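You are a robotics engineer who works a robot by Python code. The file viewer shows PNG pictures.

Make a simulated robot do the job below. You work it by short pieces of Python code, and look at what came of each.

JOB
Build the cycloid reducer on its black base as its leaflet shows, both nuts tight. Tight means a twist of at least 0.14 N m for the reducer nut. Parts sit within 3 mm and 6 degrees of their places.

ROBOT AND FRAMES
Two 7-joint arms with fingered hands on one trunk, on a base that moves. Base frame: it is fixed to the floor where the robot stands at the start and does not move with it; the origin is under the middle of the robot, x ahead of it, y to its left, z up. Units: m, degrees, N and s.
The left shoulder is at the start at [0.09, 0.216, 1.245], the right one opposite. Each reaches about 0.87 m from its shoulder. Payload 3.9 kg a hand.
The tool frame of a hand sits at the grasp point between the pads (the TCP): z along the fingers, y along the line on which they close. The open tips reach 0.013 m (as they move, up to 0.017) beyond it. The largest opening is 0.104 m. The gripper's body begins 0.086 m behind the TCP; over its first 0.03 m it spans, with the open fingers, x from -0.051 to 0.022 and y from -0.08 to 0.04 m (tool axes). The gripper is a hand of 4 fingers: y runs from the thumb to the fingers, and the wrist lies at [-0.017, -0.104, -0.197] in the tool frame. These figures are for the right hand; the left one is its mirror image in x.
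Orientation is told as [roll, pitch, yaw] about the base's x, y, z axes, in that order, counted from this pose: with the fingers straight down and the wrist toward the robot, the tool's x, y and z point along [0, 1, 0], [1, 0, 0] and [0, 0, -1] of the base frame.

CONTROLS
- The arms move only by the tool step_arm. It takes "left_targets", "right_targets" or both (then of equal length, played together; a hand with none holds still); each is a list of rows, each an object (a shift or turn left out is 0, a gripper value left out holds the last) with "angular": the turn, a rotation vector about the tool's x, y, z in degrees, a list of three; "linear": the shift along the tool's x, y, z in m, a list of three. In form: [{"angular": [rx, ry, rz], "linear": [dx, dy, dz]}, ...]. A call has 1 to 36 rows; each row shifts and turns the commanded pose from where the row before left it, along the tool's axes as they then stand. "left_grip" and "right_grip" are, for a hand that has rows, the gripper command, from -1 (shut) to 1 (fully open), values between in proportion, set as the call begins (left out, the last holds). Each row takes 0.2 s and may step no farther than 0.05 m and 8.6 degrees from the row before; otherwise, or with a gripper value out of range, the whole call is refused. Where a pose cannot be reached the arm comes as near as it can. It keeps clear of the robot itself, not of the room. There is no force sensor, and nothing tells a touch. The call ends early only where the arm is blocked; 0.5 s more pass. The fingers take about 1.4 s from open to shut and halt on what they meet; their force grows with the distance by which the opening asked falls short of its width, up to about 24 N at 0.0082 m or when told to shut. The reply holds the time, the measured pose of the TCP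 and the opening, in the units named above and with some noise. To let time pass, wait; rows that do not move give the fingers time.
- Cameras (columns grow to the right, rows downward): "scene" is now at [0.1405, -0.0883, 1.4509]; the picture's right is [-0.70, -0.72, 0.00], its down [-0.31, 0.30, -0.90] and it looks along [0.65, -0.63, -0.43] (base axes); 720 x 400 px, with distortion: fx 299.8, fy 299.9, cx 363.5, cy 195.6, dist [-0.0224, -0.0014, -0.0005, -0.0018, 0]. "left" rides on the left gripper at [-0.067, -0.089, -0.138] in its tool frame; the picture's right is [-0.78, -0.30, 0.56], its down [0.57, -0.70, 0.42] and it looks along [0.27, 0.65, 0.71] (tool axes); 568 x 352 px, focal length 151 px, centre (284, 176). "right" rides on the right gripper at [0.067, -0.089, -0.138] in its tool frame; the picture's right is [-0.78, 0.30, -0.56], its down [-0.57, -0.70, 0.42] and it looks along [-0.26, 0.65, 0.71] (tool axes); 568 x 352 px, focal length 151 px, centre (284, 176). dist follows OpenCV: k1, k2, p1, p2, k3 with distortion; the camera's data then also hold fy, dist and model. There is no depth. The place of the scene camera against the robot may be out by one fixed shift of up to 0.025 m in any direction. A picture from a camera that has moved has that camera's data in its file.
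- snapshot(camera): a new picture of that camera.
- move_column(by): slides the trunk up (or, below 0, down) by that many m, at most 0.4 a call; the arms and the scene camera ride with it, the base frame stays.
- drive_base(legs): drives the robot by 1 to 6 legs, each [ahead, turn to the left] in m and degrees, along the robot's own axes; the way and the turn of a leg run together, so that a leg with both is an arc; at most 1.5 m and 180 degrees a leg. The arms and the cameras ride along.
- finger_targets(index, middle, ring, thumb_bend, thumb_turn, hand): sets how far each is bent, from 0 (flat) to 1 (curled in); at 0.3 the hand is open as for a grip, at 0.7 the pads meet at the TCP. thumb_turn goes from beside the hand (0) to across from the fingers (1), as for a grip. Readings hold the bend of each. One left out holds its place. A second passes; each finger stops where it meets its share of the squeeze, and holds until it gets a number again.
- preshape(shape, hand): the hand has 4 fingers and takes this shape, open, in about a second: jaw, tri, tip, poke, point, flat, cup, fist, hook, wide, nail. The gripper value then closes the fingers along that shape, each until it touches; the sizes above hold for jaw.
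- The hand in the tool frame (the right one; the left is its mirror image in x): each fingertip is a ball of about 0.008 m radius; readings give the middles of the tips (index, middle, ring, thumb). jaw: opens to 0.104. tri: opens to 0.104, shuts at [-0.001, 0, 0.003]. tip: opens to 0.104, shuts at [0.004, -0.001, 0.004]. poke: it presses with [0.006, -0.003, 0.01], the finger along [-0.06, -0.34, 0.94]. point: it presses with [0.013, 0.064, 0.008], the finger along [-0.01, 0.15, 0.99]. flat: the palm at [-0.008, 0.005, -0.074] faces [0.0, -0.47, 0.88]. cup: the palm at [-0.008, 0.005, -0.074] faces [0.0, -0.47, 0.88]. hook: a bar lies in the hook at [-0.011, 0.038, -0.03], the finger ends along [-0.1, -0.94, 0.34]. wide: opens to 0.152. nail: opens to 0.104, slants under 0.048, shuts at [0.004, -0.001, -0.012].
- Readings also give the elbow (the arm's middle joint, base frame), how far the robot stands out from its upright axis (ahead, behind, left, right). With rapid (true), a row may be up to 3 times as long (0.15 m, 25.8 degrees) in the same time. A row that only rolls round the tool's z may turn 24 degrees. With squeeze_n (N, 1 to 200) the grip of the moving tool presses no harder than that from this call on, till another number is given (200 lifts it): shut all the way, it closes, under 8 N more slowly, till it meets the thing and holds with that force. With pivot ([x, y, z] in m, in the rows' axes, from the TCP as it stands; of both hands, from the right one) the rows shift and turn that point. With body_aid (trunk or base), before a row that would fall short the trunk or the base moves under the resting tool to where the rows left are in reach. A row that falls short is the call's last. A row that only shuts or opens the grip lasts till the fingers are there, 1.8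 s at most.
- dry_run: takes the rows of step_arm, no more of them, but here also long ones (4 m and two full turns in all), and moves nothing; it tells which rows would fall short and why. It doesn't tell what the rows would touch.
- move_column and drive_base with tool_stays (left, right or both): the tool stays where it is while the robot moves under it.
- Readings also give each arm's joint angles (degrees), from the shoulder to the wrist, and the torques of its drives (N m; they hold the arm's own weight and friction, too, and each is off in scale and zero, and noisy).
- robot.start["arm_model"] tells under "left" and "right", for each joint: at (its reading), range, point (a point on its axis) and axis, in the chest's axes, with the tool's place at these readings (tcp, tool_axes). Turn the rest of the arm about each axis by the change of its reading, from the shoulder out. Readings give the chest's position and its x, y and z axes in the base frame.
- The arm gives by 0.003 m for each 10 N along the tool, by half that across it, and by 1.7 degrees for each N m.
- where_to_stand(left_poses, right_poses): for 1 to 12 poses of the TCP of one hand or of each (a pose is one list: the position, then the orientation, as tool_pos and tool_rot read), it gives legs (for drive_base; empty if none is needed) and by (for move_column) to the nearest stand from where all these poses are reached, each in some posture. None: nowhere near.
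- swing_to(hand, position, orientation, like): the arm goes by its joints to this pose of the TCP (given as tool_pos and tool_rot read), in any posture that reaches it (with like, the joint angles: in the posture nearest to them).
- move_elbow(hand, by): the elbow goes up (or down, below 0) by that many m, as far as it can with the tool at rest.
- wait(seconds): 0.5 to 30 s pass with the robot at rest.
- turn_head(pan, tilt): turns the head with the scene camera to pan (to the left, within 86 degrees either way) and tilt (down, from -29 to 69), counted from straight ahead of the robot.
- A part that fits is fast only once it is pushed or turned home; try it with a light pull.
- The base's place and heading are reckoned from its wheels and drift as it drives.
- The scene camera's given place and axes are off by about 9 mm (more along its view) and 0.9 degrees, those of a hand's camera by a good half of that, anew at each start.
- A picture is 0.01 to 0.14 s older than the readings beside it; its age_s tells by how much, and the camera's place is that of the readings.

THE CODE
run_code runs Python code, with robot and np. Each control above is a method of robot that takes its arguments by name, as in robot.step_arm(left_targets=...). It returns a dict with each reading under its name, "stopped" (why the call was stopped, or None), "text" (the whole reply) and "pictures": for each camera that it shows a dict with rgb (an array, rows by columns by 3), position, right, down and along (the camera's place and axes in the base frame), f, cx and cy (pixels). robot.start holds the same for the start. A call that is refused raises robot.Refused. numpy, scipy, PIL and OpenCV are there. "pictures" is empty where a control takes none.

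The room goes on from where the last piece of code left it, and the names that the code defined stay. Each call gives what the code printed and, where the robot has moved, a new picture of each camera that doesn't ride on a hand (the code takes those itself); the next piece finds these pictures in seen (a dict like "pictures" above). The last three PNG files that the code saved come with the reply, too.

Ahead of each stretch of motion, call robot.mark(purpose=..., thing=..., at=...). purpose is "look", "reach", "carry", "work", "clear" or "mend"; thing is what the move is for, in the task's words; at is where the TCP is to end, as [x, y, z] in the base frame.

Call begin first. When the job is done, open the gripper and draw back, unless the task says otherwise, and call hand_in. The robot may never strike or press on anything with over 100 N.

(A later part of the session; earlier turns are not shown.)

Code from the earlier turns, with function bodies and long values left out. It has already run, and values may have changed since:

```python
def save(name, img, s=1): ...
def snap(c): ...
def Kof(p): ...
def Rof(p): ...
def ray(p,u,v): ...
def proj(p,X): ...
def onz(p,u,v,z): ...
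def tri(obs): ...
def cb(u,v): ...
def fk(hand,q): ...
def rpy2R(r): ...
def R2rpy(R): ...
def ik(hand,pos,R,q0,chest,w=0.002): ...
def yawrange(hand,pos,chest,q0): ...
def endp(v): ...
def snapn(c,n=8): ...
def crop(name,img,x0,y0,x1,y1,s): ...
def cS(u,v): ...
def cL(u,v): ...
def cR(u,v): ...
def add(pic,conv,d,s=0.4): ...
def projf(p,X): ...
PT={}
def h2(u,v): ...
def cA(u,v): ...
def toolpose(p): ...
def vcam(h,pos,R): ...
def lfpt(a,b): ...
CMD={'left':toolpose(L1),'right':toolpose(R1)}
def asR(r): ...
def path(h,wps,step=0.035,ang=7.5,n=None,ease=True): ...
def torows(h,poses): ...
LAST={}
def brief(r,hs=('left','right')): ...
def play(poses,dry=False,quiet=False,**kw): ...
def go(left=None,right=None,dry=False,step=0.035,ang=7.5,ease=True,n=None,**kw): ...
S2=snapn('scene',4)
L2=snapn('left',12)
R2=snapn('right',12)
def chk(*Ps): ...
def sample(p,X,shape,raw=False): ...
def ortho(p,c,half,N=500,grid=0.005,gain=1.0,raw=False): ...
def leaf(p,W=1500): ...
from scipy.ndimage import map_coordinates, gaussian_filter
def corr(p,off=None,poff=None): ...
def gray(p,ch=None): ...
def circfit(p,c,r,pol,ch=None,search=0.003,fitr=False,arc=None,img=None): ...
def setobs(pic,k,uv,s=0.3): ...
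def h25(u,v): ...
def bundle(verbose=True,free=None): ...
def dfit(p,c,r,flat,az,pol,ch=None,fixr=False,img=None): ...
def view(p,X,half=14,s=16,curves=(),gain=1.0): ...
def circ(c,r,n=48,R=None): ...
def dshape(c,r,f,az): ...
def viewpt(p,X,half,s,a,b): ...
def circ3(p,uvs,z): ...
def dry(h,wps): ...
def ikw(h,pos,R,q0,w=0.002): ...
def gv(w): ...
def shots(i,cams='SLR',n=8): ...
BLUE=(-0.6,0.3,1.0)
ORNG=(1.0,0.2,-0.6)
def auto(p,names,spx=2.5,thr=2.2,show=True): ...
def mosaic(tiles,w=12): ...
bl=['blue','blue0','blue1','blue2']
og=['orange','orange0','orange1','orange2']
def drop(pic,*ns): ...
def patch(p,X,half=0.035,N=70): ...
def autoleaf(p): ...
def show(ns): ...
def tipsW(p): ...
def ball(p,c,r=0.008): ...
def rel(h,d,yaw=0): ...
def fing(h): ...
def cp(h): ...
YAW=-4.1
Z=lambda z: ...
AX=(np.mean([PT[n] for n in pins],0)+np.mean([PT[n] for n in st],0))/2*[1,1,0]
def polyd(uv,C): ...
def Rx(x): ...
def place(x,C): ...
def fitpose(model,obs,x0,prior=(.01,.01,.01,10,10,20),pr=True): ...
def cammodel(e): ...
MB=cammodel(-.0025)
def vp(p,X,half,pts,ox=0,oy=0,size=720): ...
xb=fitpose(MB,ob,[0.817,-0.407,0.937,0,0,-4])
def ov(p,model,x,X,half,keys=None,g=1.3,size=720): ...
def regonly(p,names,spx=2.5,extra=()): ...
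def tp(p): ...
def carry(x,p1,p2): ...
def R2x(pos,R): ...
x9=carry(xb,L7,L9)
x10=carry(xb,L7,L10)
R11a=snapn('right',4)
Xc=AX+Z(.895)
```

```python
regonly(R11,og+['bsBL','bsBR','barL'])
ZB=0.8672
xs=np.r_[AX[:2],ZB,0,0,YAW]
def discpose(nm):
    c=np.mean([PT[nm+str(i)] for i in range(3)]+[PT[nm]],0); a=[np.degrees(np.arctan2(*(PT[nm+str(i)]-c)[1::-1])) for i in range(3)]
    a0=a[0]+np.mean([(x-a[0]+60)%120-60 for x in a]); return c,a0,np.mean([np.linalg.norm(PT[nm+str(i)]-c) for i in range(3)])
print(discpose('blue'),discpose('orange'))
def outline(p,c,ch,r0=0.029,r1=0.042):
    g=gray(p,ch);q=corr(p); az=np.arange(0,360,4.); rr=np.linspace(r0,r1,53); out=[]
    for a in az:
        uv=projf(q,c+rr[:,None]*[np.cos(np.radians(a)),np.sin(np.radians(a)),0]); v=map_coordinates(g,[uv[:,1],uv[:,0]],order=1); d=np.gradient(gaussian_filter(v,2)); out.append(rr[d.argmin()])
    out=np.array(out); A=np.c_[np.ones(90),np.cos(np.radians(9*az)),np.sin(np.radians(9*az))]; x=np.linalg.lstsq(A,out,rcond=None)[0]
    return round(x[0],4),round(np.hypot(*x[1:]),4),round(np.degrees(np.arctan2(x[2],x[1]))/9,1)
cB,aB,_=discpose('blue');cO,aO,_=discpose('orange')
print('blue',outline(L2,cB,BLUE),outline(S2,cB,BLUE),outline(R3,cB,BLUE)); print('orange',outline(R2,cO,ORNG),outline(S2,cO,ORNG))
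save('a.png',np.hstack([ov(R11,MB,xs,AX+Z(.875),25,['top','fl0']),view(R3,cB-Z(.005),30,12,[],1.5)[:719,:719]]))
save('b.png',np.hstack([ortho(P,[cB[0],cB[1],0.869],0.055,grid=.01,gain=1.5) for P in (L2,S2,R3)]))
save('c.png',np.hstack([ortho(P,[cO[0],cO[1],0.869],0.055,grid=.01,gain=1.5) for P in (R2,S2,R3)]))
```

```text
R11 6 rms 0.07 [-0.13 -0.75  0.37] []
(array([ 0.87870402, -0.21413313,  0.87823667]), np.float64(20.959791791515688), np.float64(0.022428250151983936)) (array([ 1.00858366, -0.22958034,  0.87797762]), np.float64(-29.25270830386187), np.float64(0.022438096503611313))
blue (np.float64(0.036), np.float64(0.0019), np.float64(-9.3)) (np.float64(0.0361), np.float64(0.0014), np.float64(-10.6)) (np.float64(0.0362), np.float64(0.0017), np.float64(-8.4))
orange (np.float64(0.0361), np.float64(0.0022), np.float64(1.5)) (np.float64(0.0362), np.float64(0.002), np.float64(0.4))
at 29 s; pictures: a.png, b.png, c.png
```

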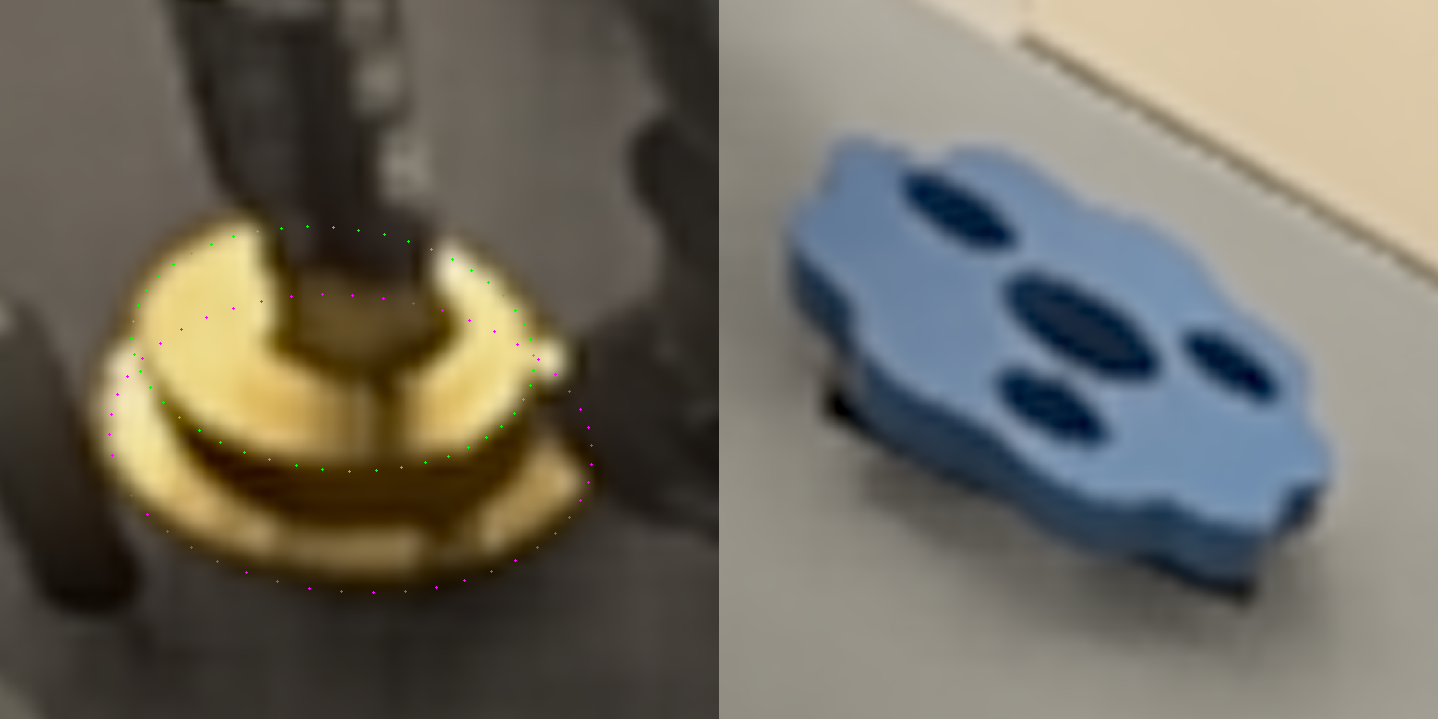

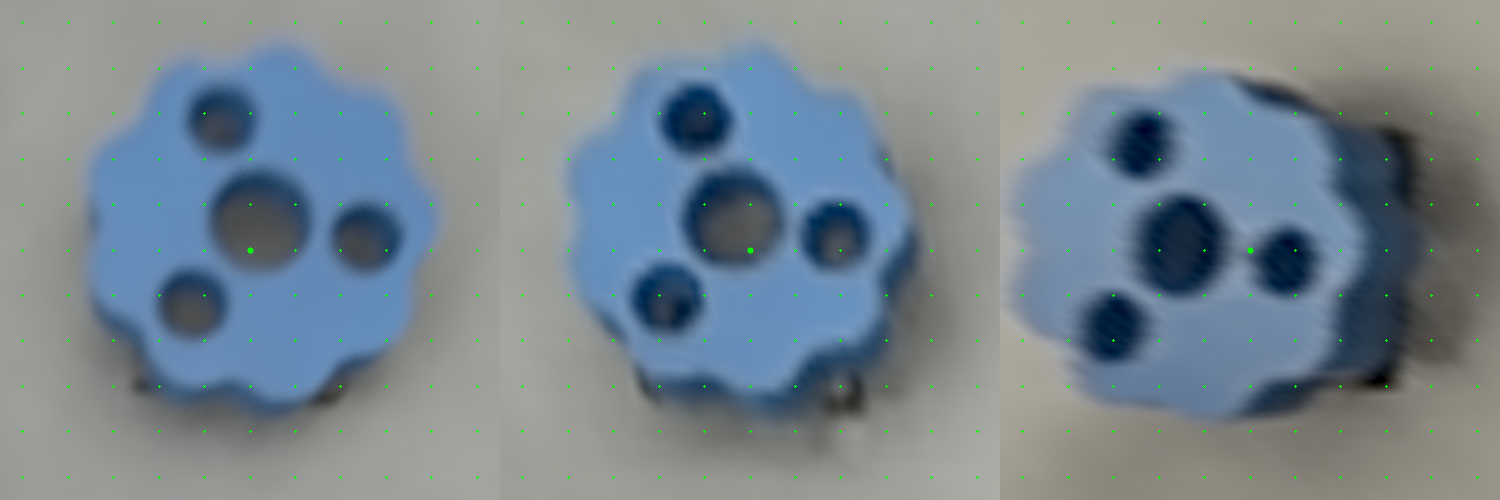

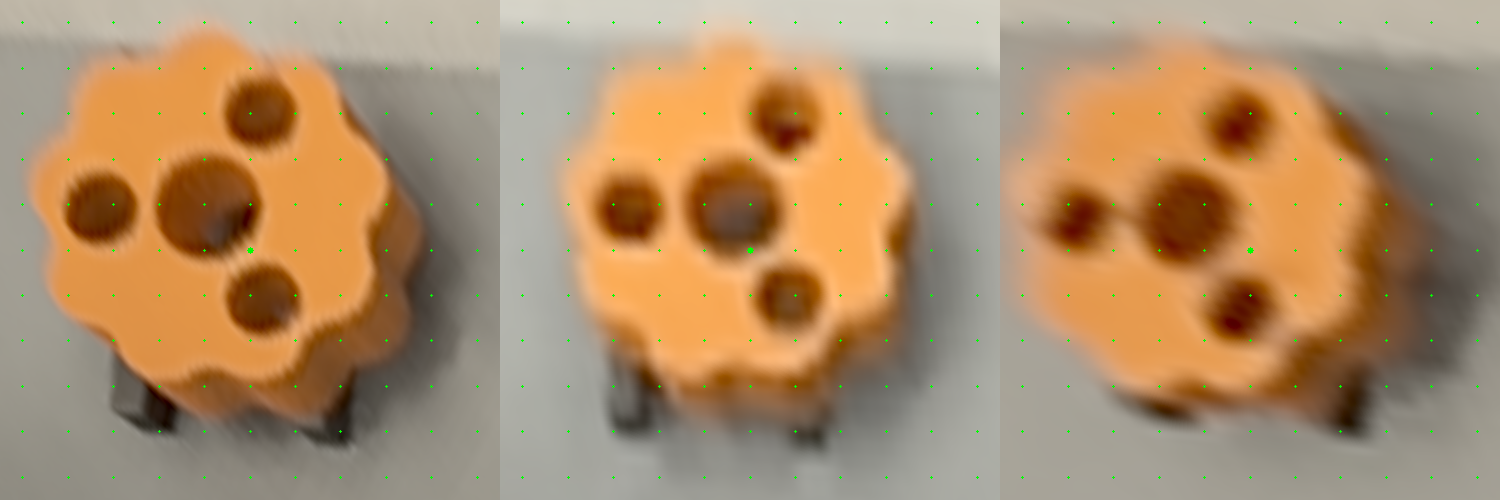

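```python
robot.mark(purpose='reach',thing='blue disc',at=[0.8787,-0.2141,0.884])
p0=CMD['left'][0]
r=go(left=[(p0+Z(.035),-21),([0.84,-0.34,0.965],-17),([0.8775,-0.222,0.935],-9),([0.8787,-0.2135,0.905],-9)],left_grip=0.9,step=0.03); fing('left')
shots(12,'L',6)
regonly(L12,bl+['bsBL','mLFR'])
print(tp(L12)[0])
TW=tipsW(L12)
save('a.png',view(L12,cB,70,6,[np.vstack([ball(L12,t+Z(-.0055)) for t in TW[[0,1,3]]]),np.vstack([circ([t[0],t[1],.875],.008) for t in TW[[0,1,3]]])],1.3))
```

```text
t 31.6 stopped: None
left pos [0.8789, -0.215, 0.9031] rot [0.1, 0.1, -9.2] err mm [ 0.2 -1.5 -1.9] w 0.0994 q [66.6, 80.6, -81.7, 110.3, -123.6, 43.0, -124.9]
tips [[-0.0116, 0.0572, 0.0042], [0.011, 0.0569, 0.0043], [0.0307, -0.0075, -0.0542], [-0.0002, -0.0582, 0.0018]] bend [0.32, 0.32, 0.95, 0.33, 0.98] tq [11.1, 6.62, 9.57, 0.51, 0.1, -0.55, -0.08]
left cam-derived [ 0.8777 -0.2136  0.904 ] [ 0.26  0.05 -9.18] minus cmd mm [-0.96 -0.05 -0.97] [ 0.27  0.01 -0.18]
L12 5 rms 0.15 [-0.07  0.23 -0.51] []
[ 0.87762783 -0.21326215  0.90351725]
at 32 s; pictures: scene, a.png
```

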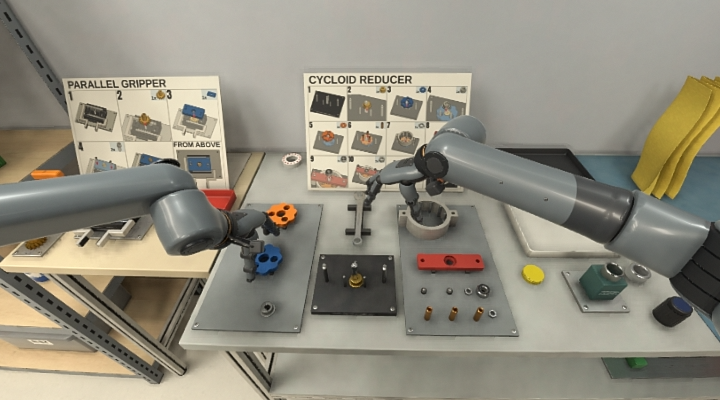

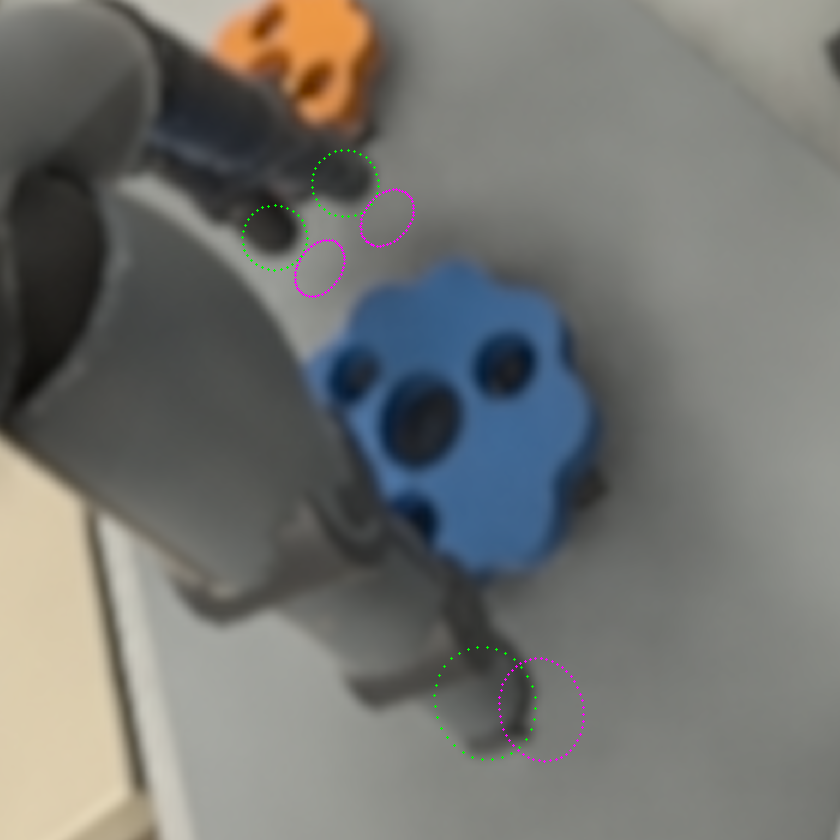

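```python
r=go(left=[([0.8792,-0.2142,0.8845],-9)],step=0.01,quiet=True)
def grip(h,g,sq=None,n=1,settle=0.6):
    kw={h+'_grip':g}
    if sq: kw['squeeze_n']=sq
    r=go(**{h:[rel(h,[0,0,0])]},n=n,quiet=True,**kw)
    for i in range(4):
        if not settle: break
        w=LAST[h+'_width']; r=robot.wait(seconds=0.5); LAST.update(r)
        if abs(r[h+'_width']-w)<0.0012: break
    brief(r,[h]); fing(h)
grip('left',-1,12)
shots(13,'LR',6)
save('a.png',np.hstack([view(L13,cB,60,6,[],1.3),view(R13,cB,45,8,[],1.3)]))
```

```text
t 35.3 stopped: None
left pos [0.8804, -0.2156, 0.8842] rot [0.1, 0.1, -9.2] err mm [ 1.2 -1.4 -0.3] w 0.0616 q [65.0, 78.6, -82.1, 108.8, -126.5, 42.2, -123.1]
tips [[-0.0105, 0.0356, 0.005], [0.0107, 0.0368, 0.0048], [0.03, -0.0068, -0.06], [0.0, -0.0425, 0.003]] bend [0.49, 0.48, 0.99, 0.44, 0.99] tq [10.86, 6.58, 9.44, 1.33, 0.08, -0.57, -0.15]
left cam-derived [ 0.8787 -0.2153  0.8839] [ 0.11  0.03 -9.07] minus cmd mm [-0.47 -1.14 -0.62] [ 0.11  0.01 -0.07]
right cam-derived [ 0.96   -0.4947  0.933 ] [ 5.000e-02 -1.300e-01  5.676e+01] minus cmd mm [-0.02  0.31  1.04] [ 0.14 -0.03 -0.24]
at 35 s; pictures: scene, a.png
```

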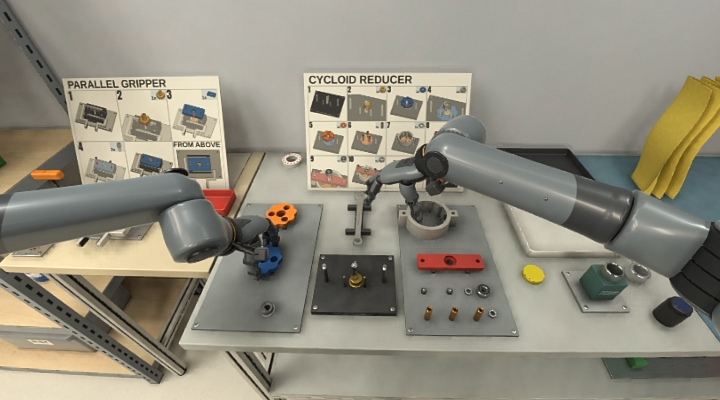

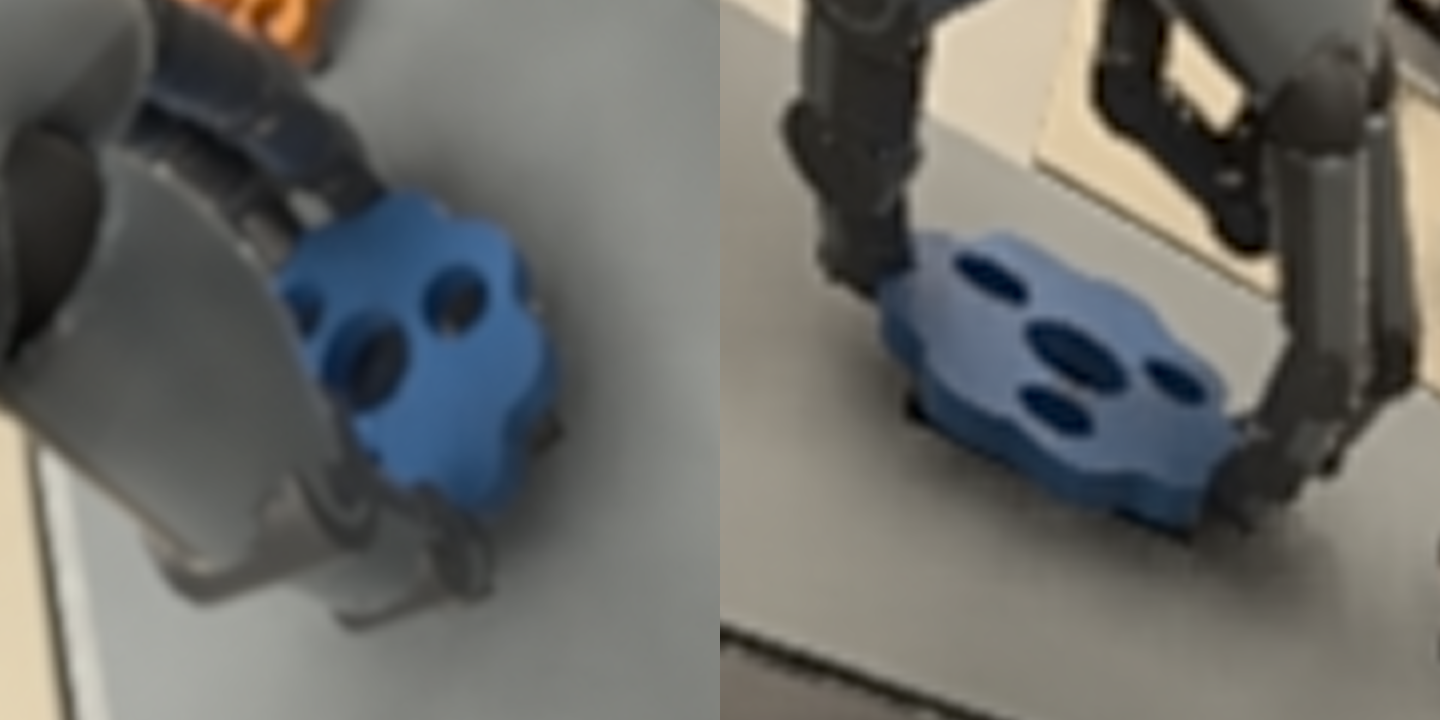

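```python
robot.mark(purpose='carry',thing='blue disc',at=[0.8194,-0.4078,0.888])
uy=np.array([-np.sin(np.radians(YAW)),np.cos(np.radians(YAW)),0]); ux=np.array([uy[1],-uy[0],0])
TB=AX-0.0025*uy
p0=CMD['left'][0]
r=go(left=[(p0+Z(.03),-9),([0.86,-0.27,0.962],-18),([0.825,-0.385,0.966],-31),([TB[0]+.001,TB[1],0.951],-34.1)],step=0.028); fing('left')
shots(14,'LR',6)
T=regonly(L14,['bsBR','bsFL','bsFR','mLFR','barL','barR','mRFL','studR'])+regonly(R14,og+['bsBL','bsBR','barL','pinR']); save('c.png',mosaic(T))
save('l.png',L14['rgb'],2.5);save('r.png',R14['rgb'],2.5)
```

```text
t 38.0 stopped: None
left pos [0.8211, -0.4099, 0.9504] rot [-0.1, -0.1, -34.1] err mm [ 0.7 -2.1 -0.6] w 0.0607 q [74.5, 60.2, -77.7, 114.0, -120.7, 51.9, -131.7]
tips [[-0.0105, 0.0356, 0.005], [0.0107, 0.0368, 0.0048], [0.03, -0.0041, -0.0653], [-0.001, -0.0432, 0.0026]] bend [0.49, 0.48, 1.0, 0.45, 0.99] tq [12.21, 4.99, 10.03, 0.44, 0.13, -0.87, -0.11]
left cam-derived [ 0.82   -0.4091  0.9499] [ -0.06  -0.16 -34.16] minus cmd mm [-0.42 -1.3  -1.13] [-0.14 -0.09 -0.06]
right cam-derived [ 0.9601 -0.4947  0.9329] [ 5.000e-02 -1.300e-01  5.676e+01] minus cmd mm [0.08 0.3  0.95] [ 0.13 -0.03 -0.24]
L14 6 rms 1.31 [0.1  0.82 0.05] [('studR', [-2.7, -3.5])]
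R14 7 rms 0.11 [-0.15 -0.83  0.4 ] []
at 38 s; pictures: scene, c.png, l.png, r.png
```

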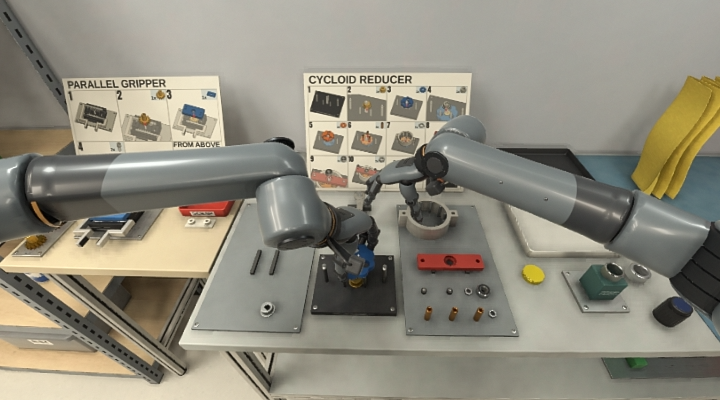

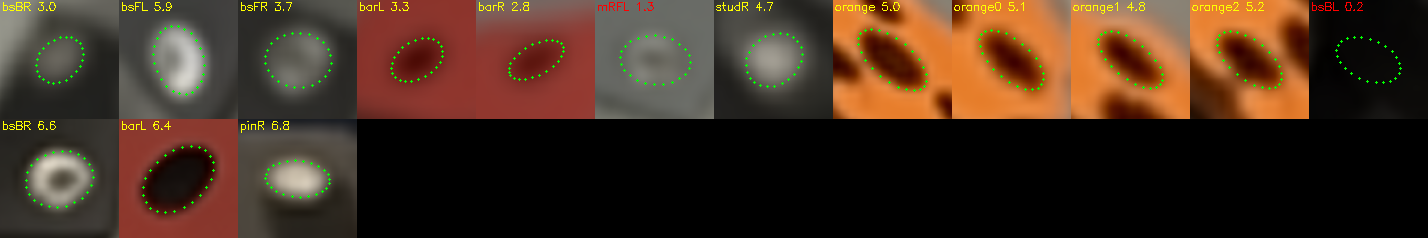

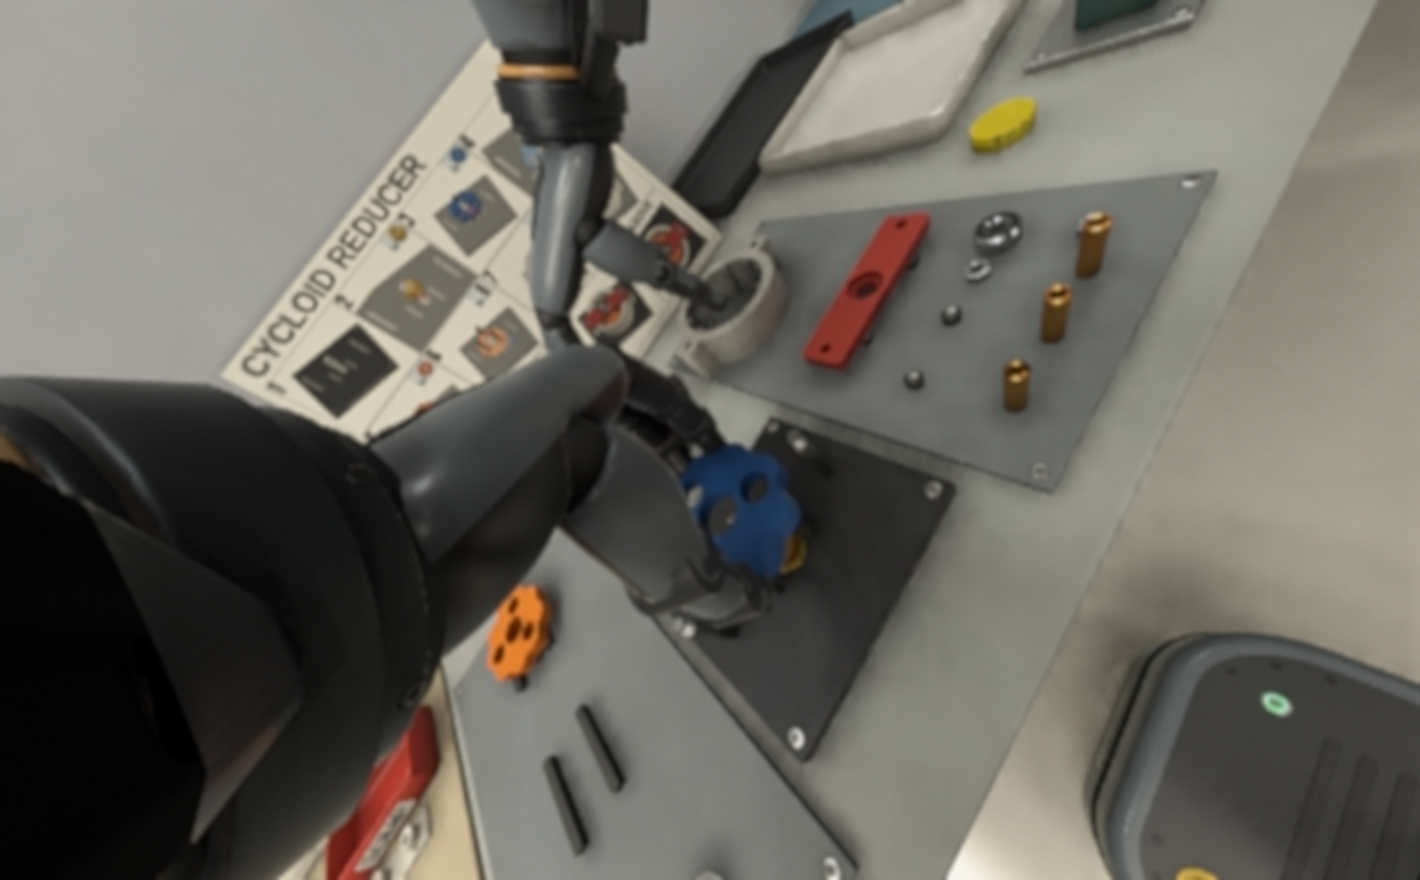

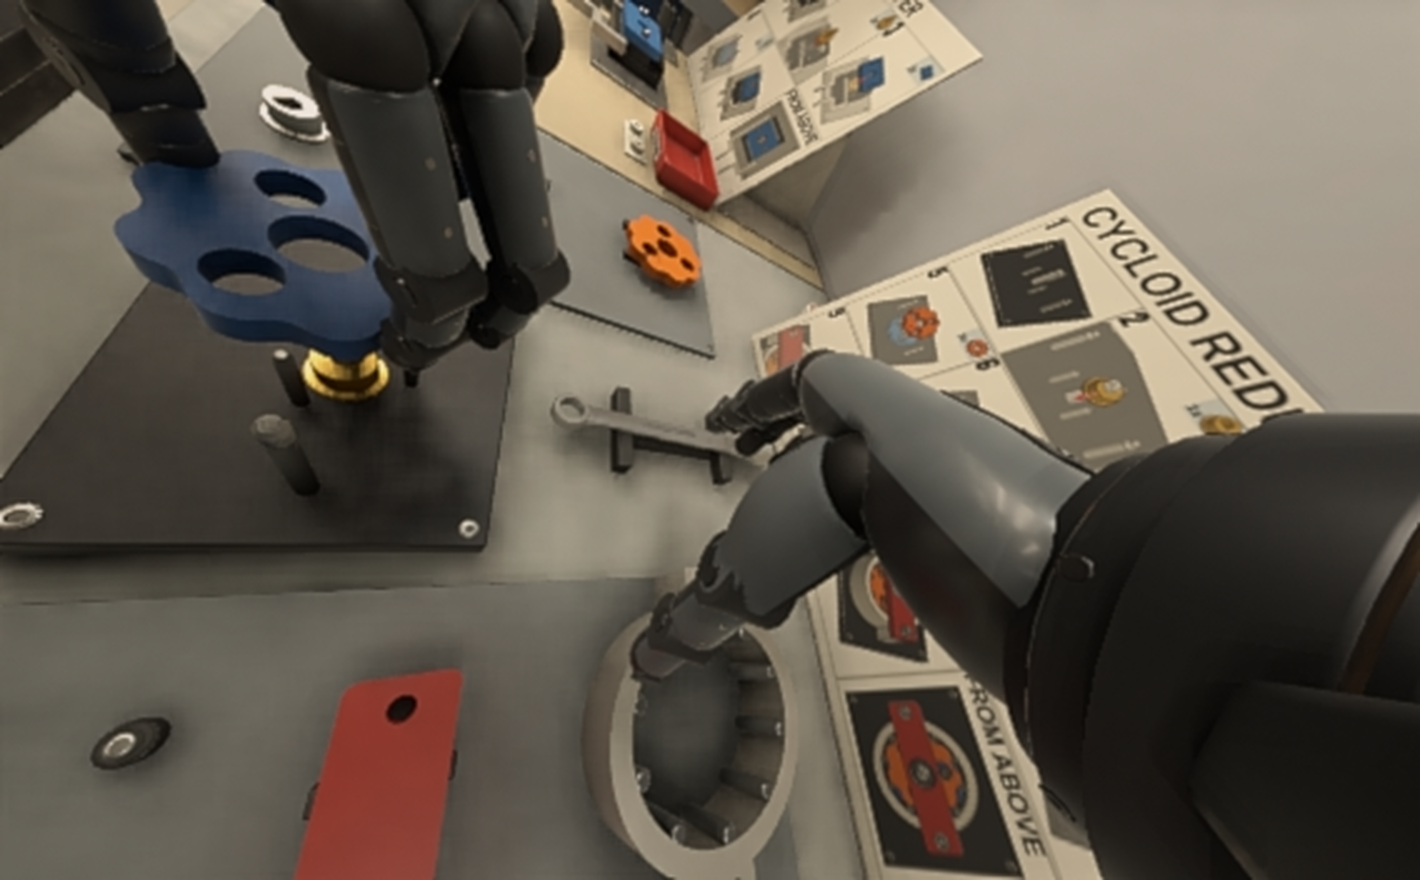

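```python
def discmodel(lobe,rc=0.0112,rh=0.0077):
    M={'c':circ([0,0,0],rc,40)}
    for i in range(3): M['h%d'%i]=circ(0.02245*np.array([np.cos(i*2*np.pi/3),np.sin(i*2*np.pi/3),0]),rh,32)
    a=np.radians(np.arange(0,360,3.)); rr=0.0361+0.0022*np.cos(9*(a-np.radians(lobe))); M['out']=np.c_[rr*np.cos(a),rr*np.sin(a),0*a][::-1]
    return M
def edges(p,C,feat,gate,spx=2.5,ming=2.0):
    """C: closed 3D curve, counter-clockwise round a hole (material outside). finds hole(dark)->material(bright) edges"""
    q=corr(p); uv=projf(q,C); t=np.roll(uv,-1,0)-np.roll(uv,1,0); t/=np.linalg.norm(t,axis=1)[:,None]; n=np.c_[-t[:,1],t[:,0]]
    s=np.arange(-spx-1,spx+1.01,.25); out=[]; H,W=feat.shape
    for u,m in zip(uv,n):
        P=u+s[:,None]*m
        if P.min()<2 or P[:,0].max()>W-3 or P[:,1].max()>H-3: continue
        v=map_coordinates(feat,[P[:,1],P[:,0]],order=1); d=np.gradient(gaussian_filter(v,2))*4; i=d[4:-4].argmax()+4
        if d[i]<ming or i in(4,len(s)-5): continue
        o=.5*(d[i-1]-d[i+1])/(d[i-1]-2*d[i]+d[i+1]+1e-9); e=u+(s[i]+o*.25)*m; g=e+1.5*m
        if gate[int(round(g[1])),int(round(g[0]))]: out.append(e)
    return out
def autofit(model,views,x0,prior=(.01,.01,.01,10,10,20),its=(4,2.5,1.5)):
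    x=np.array(x0,float)
    for k,spx in enumerate(its):
        ob=[]
        for p,keys,feat,gate,sg in views:
            for key in keys:
                e=edges(p,place(x,model[key]),feat,gate,spx)
                if len(e)>2: ob.append((p,key,e,sg*(2 if key=='out' else 1)))
        x=fitpose(model,ob,x,prior,pr=k==len(its)-1)
    print([(o[0]['name'],o[1],len(o[2]),polyd(np.array(o[2]),projf(corr(o[0]),place(x,model[o[1]]))).mean().round(2)) for o in ob])
    return x
def bluev(p,keys,sg):
    f=p['f32']; return (p,keys,f[...,2]-0.7*f[...,0],(f[...,2]-f[...,0])>12,sg)
MBL=discmodel(10)
a,A=tp(L14); x0=np.r_[a[0]-0.001,a[1]+.001,a[2]-0.0057,0,0,-4]
xd=autofit(MBL,[bluev(R14,['c','h1','h2','out'],.4),bluev(L14,['c','h2','out'],.6)],x0)
print('off mm',((xd[:3]-TB)*1000).round(1))
save('a.png',np.hstack([ov(R14,MBL,xd,xd[:3],75,g=1.6),ov(L14,MBL,xd,xd[:3],36,g=1.8)]))
```

```text
pose [ 0.82   -0.4071  0.9436] tilt x,y [-0.8  1.2] yaw -3.1 sd [0.05 0.1  0.12 0.15 0.31 0.15] rms 0.84
[('R14', 'c', 40, np.float64(0.18)), ('R14', 'h1', 30, np.float64(0.26)), ('R14', 'h2', 32, np.float64(0.33)), ('R14', 'out', 48, np.float64(0.44)), ('L14', 'c', 25, np.float64(-0.32)), ('L14', 'h2', 32, np.float64(-0.28)), ('L14', 'out', 41, np.float64(-0.29))]
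off mm [6.000e-01 7.000e-01 9.436e+02]
at 38 s; pictures: a.png
```

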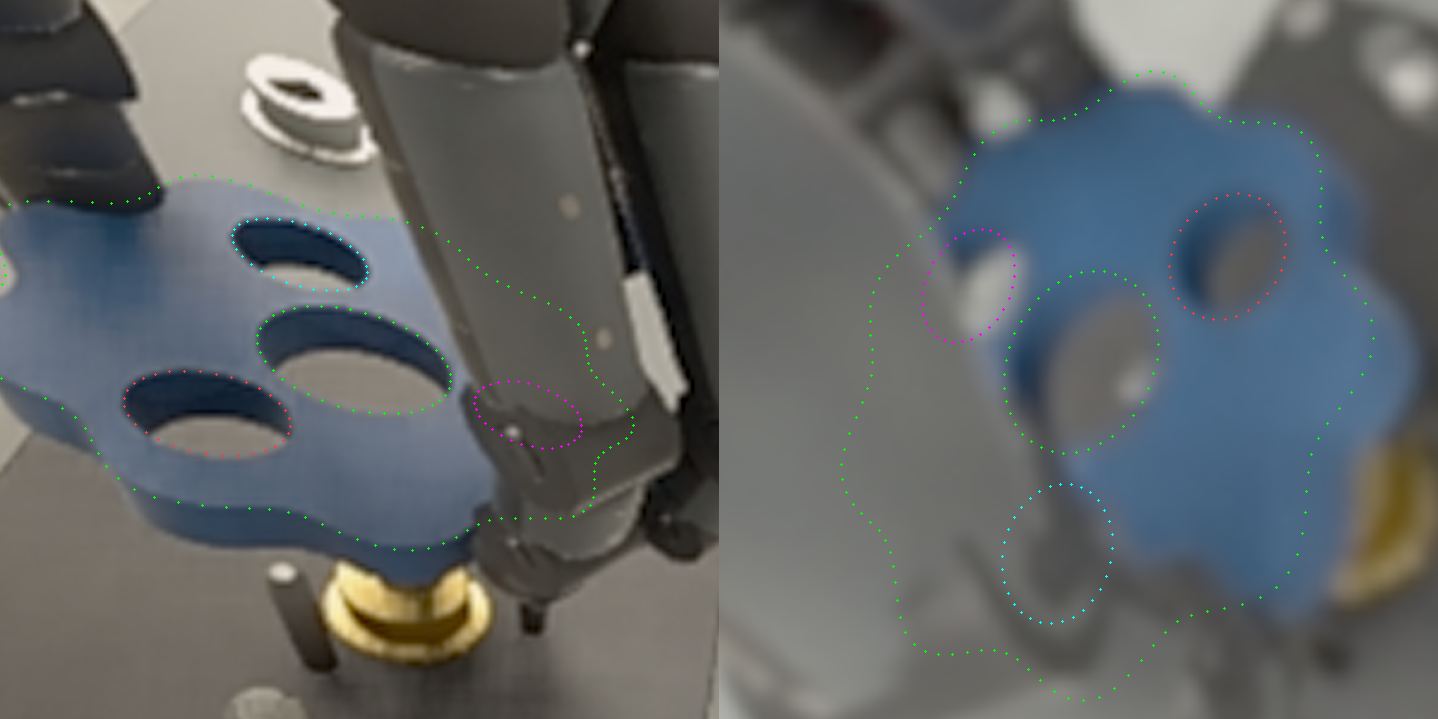

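```python
def toward(h,x,xt,frac=1.0):
    """commanded pose that takes a held part from pose x to pose xt"""
    dR=Rx(xt)@Rx(x).T; p,R=CMD[h]; return np.array(xt[:3])+dR@(p-np.array(x[:3])),dR@R
w1=toward('left',xd,np.r_[TB[:2],0.93,0,0,YAW]); w2=toward('left',xd,np.r_[TB[:2],0.8925,0,0,YAW])
r=go(left=[w1,w2],step=0.012); fing('left')
shots(15,'LR',6)
T=regonly(L15,['bsBR','bsFL','bsFR','mLFR','barL','barR'])+regonly(R15,og+['bsBL','bsBR','barL'])
xd2=autofit(MBL,[bluev(R15,['c','h1','h2','out'],.4),bluev(L15,['c','h2','out'],.6)],carry(xd,L14,L15)); print('carried',carry(xd,L14,L15).round(4))
print('off mm',((xd2[:3]-TB)*1000).round(1))
save('a.png',np.hstack([ov(R15,MBL,xd2,xd2[:3],60,g=1.6),ov(L15,MBL,xd2,xd2[:3],36,g=1.8)]))
```

```text
t 39.4 stopped: None
left pos [0.8211, -0.4096, 0.8994] rot [1.1, -0.7, -35.0] err mm [ 1.5 -0.9 -0.5] w 0.0607 q [70.5, 56.7, -80.5, 111.8, -129.6, 49.5, -128.9]
tips [[-0.0105, 0.0356, 0.005], [0.0107, 0.0368, 0.0048], [0.03, -0.0041, -0.0653], [-0.001, -0.0432, 0.0026]] bend [0.49, 0.48, 1.0, 0.45, 0.99] tq [11.6, 4.48, 10.23, 2.0, 0.08, -0.73, -0.02]
left cam-derived [ 0.8192 -0.4089  0.8995] [  1.28  -0.61 -35.01] minus cmd mm [-0.41 -0.18 -0.37] [-0.11 -0.01  0.13]
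right cam-derived [ 0.9601 -0.4947  0.9329] [ 5.000e-02 -1.300e-01  5.676e+01] minus cmd mm [0.06 0.3  0.93] [ 0.13 -0.02 -0.24]
L15 4 rms 0.21 [ 0.62  0.37 -0.01] []
R15 7 rms 0.21 [-0.2  -0.84  0.35] []
pose [ 0.8201 -0.4074  0.8932] tilt x,y [-0.1 -0.7] yaw -4.0 sd [0.06 0.09 0.15 0.32 0.45 0.21] rms 0.52
[('R15', 'c', 21, np.float64(0.04)), ('R15', 'h1', 10, np.float64(0.22)), ('R15', 'h2', 29, np.float64(0.18)), ('R15', 'out', 63, np.float64(0.29)), ('L15', 'c', 25, np.float64(-0.22)), ('L15', 'h2', 32, np.float64(-0.14)), ('L15', 'out', 54, np.float64(-0.15))]
carried [ 0.82   -0.4073  0.8933 -0.0268  0.0537 -3.8777]
off mm [7.000e-01 4.000e-01 8.932e+02]
at 39 s; pictures: scene, a.png
```

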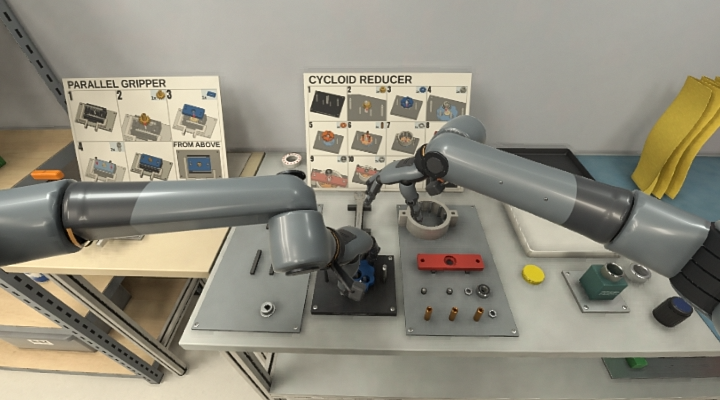

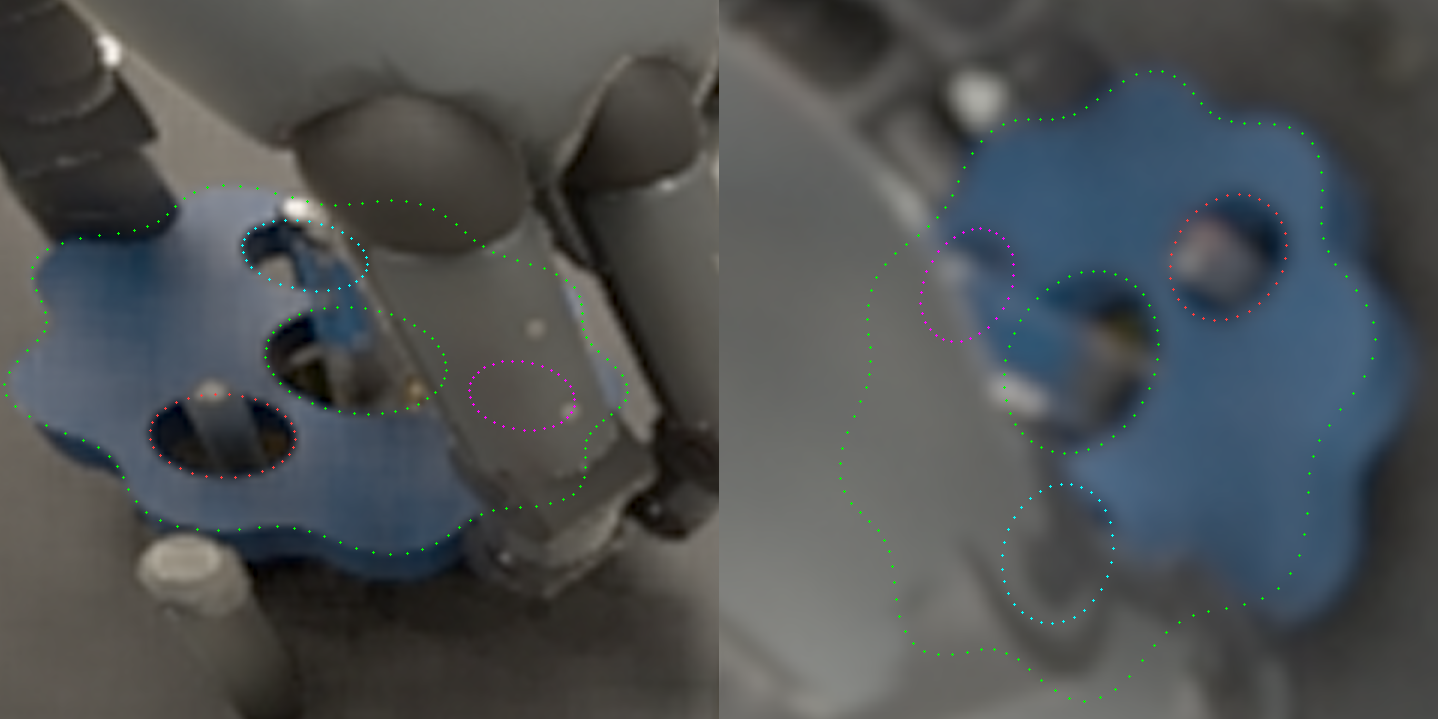

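```python
r=go(left=[rel('left',[-0.0008,-0.0004,-0.002]),rel('left',[-0.0008,-0.0004,-0.0115])],n=5,ease=False); fing('left')
shots(16,'LR',6)
T=regonly(L16,['bsBR','bsFL','bsFR','mLFR','barL','barR'])+regonly(R16,og+['bsBL','bsBR','barL'])
xd3=autofit(MBL,[bluev(R16,['c','h1','h2','out'],.4),bluev(L16,['c','h2','out'],.6)],carry(xd,L14,L16)); print('carried',carry(xd,L14,L16).round(4))
print('off mm',((xd3[:3]-TB)*1000).round(1))
save('a.png',np.hstack([ov(R16,MBL,xd3,xd3[:3],60,g=1.6),ov(L16,MBL,xd3,xd3[:3],36,g=1.8)]))
```

```text
t 40.7 stopped: None
left pos [0.8203, -0.41, 0.8881] rot [1.3, -0.8, -35.0] err mm [ 1.5 -0.9 -0.3] w 0.0607 q [69.5, 55.9, -81.0, 111.4, -131.4, 49.0, -128.1]
tips [[-0.0105, 0.0356, 0.005], [0.0107, 0.0368, 0.0048], [0.03, -0.0041, -0.0653], [-0.001, -0.0432, 0.0026]] bend [0.49, 0.48, 1.0, 0.45, 0.99] tq [12.07, 3.7, 9.87, 2.79, 0.21, -0.77, -0.06]
left cam-derived [ 0.818  -0.409   0.8883] [  1.33  -0.88 -35.02] minus cmd mm [-0.82  0.11 -0.09] [-0.24 -0.26  0.11]
right cam-derived [ 0.9602 -0.4946  0.9329] [ 5.000e-02 -1.200e-01  5.676e+01] minus cmd mm [0.16 0.4  0.93] [ 0.13 -0.02 -0.24]
L16 5 rms 1.05 [ 0.37  0.35 -0.05] [('bsBR', [-3.2, 0.9])]
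R16 7 rms 0.12 [-0.2  -0.88  0.38] []
pose [ 0.8186 -0.4077  0.8819] tilt x,y [ 0.2 -1. ] yaw -4.0 sd [0.08 0.1  0.17 0.37 0.48 0.25] rms 0.5
[('R16', 'h1', 7, np.float64(0.05)), ('R16', 'h2', 19, np.float64(0.15)), ('R16', 'out', 66, np.float64(0.09)), ('L16', 'c', 22, np.float64(-0.01)), ('L16', 'h2', 28, np.float64(-0.3)), ('L16', 'out', 55, np.float64(-0.11))]
carried [ 0.8185 -0.4074  0.882  -0.1411 -0.1823 -3.9005]
off mm [-8.000e-01  2.000e-01  8.819e+02]
at 41 s; pictures: scene, a.png
```

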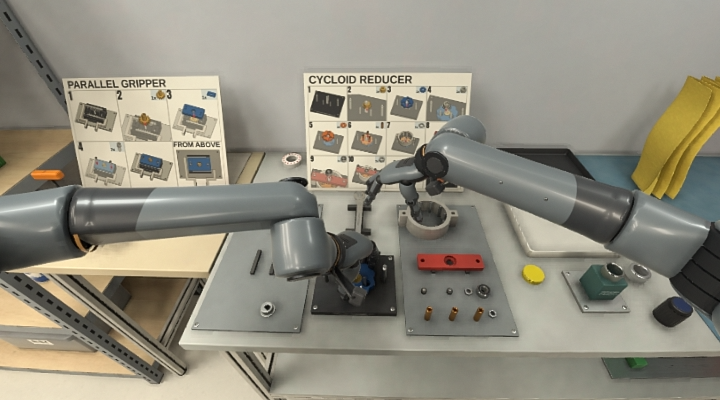

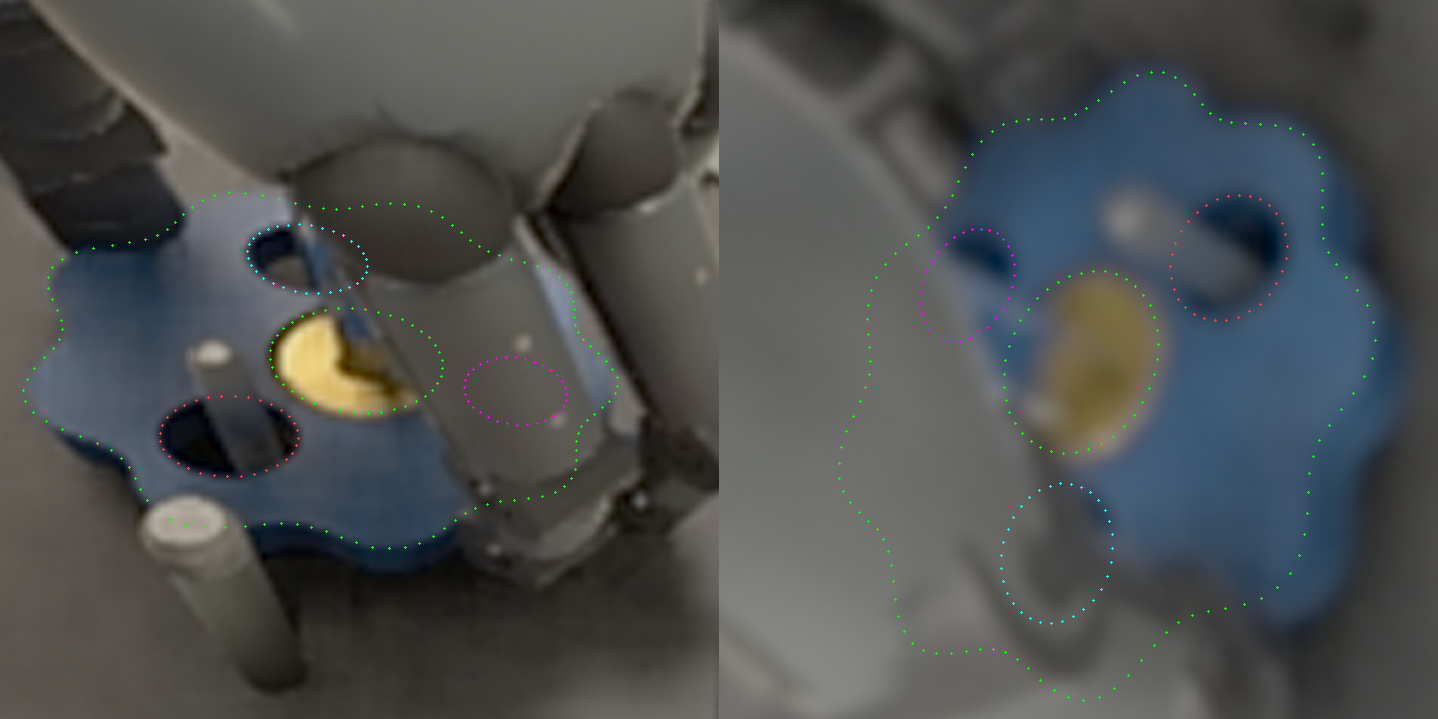

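```python
r=go(left=[rel('left',[0.0003,0,-0.002])],n=1)
robot.mark(purpose='clear',thing='blue disc',at=[0.819,-0.409,0.96])
grip('left',gv(0.085),settle=0)
zt=0.872
Ds=dfit(L2,onz(corr(L2),1160/2.5-.5,511/2.5-.5,zt),0.006,0.003,137,-1); print(Ds)
Ds3=dfit(L3,Ds[0],0.0055,0.003,137,-1); print(Ds3)
cs=circfit(L2,[0.772,-0.2385,zt],0.011,1)[0]; print(cs,circfit(L3,[0.772,-0.2385,0.861],0.0143,1))
robot.mark(purpose='reach',thing='steel cam',at=[float(cs[0]),float(cs[1]),0.879])
p0=CMD['left'][0]
r=go(left=[(p0+Z(.045),-35),(p0+[-.003,.01,.075],-33),([0.785,-0.29,0.958],-24),([cs[0]+.001,cs[1]-.002,0.925],-20),([cs[0]+.0005,cs[1]-.0005,0.90],-20)],step=0.03); fing('left')
shots(17,'LR',6)
T=regonly(L17,og+['bsBL','bsFL','mLFR','studL'])+regonly(R17,og+['bsBL','bsBR','barL','pinB','pinR'])
xd4=autofit(MBL,[bluev(R17,['c','h0','h1','h2','out'],.4)],np.r_[TB[:2],0.8785,0,0,YAW],prior=(.002,.002,.002,1,1,5)); print('off mm',((xd4[:3]-TB)*1000).round(1))
save('a.png',np.hstack([ov(R17,MBL,xd4,xd4[:3],60,g=1.6),view(L17,cs,40,9,[circ(cs,.011),dshape(*Ds[:4])],1.3)[:719,:719]]))
```

```text
t 41.2 stopped: None
left pos [0.82, -0.411, 0.8872] rot [1.3, -0.6, -35.0] err mm [ 0.9 -1.9  0.8] w 0.0602 q [69.3, 55.6, -81.1, 111.2, -131.6, 49.0, -128.0]
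t 42.7 stopped: None
left pos [0.8197, -0.4113, 0.8868] rot [1.3, -0.6, -35.0] err mm [ 0.6 -2.2  0.4] w 0.0839 q [69.3, 55.6, -81.1, 111.2, -131.7, 49.0, -127.9]
tips [[-0.0112, 0.05, 0.004], [0.011, 0.0505, 0.003], [0.0299, -0.0077, -0.0541], [-0.0007, -0.0508, 0.003]] bend [0.37, 0.37, 0.95, 0.39, 0.99] tq [12.48, 3.3, 9.76, 2.27, 0.21, -0.68, -0.13]
(array([ 0.77031, -0.24033,  0.872  ]), np.float64(0.0058), np.float64(0.00282), np.float64(137.1), np.float32(5.4))
(array([ 0.77055, -0.24053,  0.872  ]), np.float64(0.00549), np.float64(0.00319), np.float64(137.4), np.float32(7.19))
[ 0.77185692 -0.23878391  0.872     ] (array([ 0.77239034, -0.23867029,  0.861     ]), 0.0143, np.float64(5.813127040863037))
t 45.4 stopped: None
left pos [0.7726, -0.2409, 0.8985] rot [-0.3, 0.3, -20.3] err mm [ 0.2 -1.6 -1.5] w 0.0835 q [61.4, 90.0, -80.9, 130.1, -131.5, 40.9, -122.8]
tips [[-0.0112, 0.05, 0.004], [0.0105, 0.0501, 0.0045], [0.0299, -0.0077, -0.0541], [-0.0007, -0.0508, 0.003]] bend [0.37, 0.37, 0.95, 0.39, 0.99] tq [9.02, 5.54, 7.98, 1.94, 0.1, -0.42, -0.04]
left cam-derived [ 0.7718 -0.2408  0.8995] [ -0.15   0.12 -20.37] minus cmd mm [-0.58 -1.48 -0.47] [-0.1   0.17 -0.37]
right cam-derived [ 0.9598 -0.4946  0.9332] [ 3.000e-02 -1.300e-01  5.676e+01] minus cmd mm [-0.19  0.37  1.16] [ 0.12 -0.04 -0.24]
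L17 4 rms 1.98 [0.59 1.05 1.  ] [('studL', [-2.7, -4.8])]
R17 9 rms 0.07 [-0.16 -0.77  0.45] []
pose [ 0.8187 -0.4079  0.8801] tilt x,y [ 0.5 -0.2] yaw -6.6 sd [0.1  0.25 0.4  0.34 0.33 0.19] rms 0.79
[('R17', 'c', 26, np.float64(0.69)), ('R17', 'h0', 30, np.float64(-0.04)), ('R17', 'h1', 14, np.float64(-0.06)), ('R17', 'h2', 28, np.float64(0.01)), ('R17', 'out', 109, np.float64(0.09))]
off mm [-7.000e-01 -1.000e-01  8.801e+02]
at 45 s; pictures: scene, a.png
```

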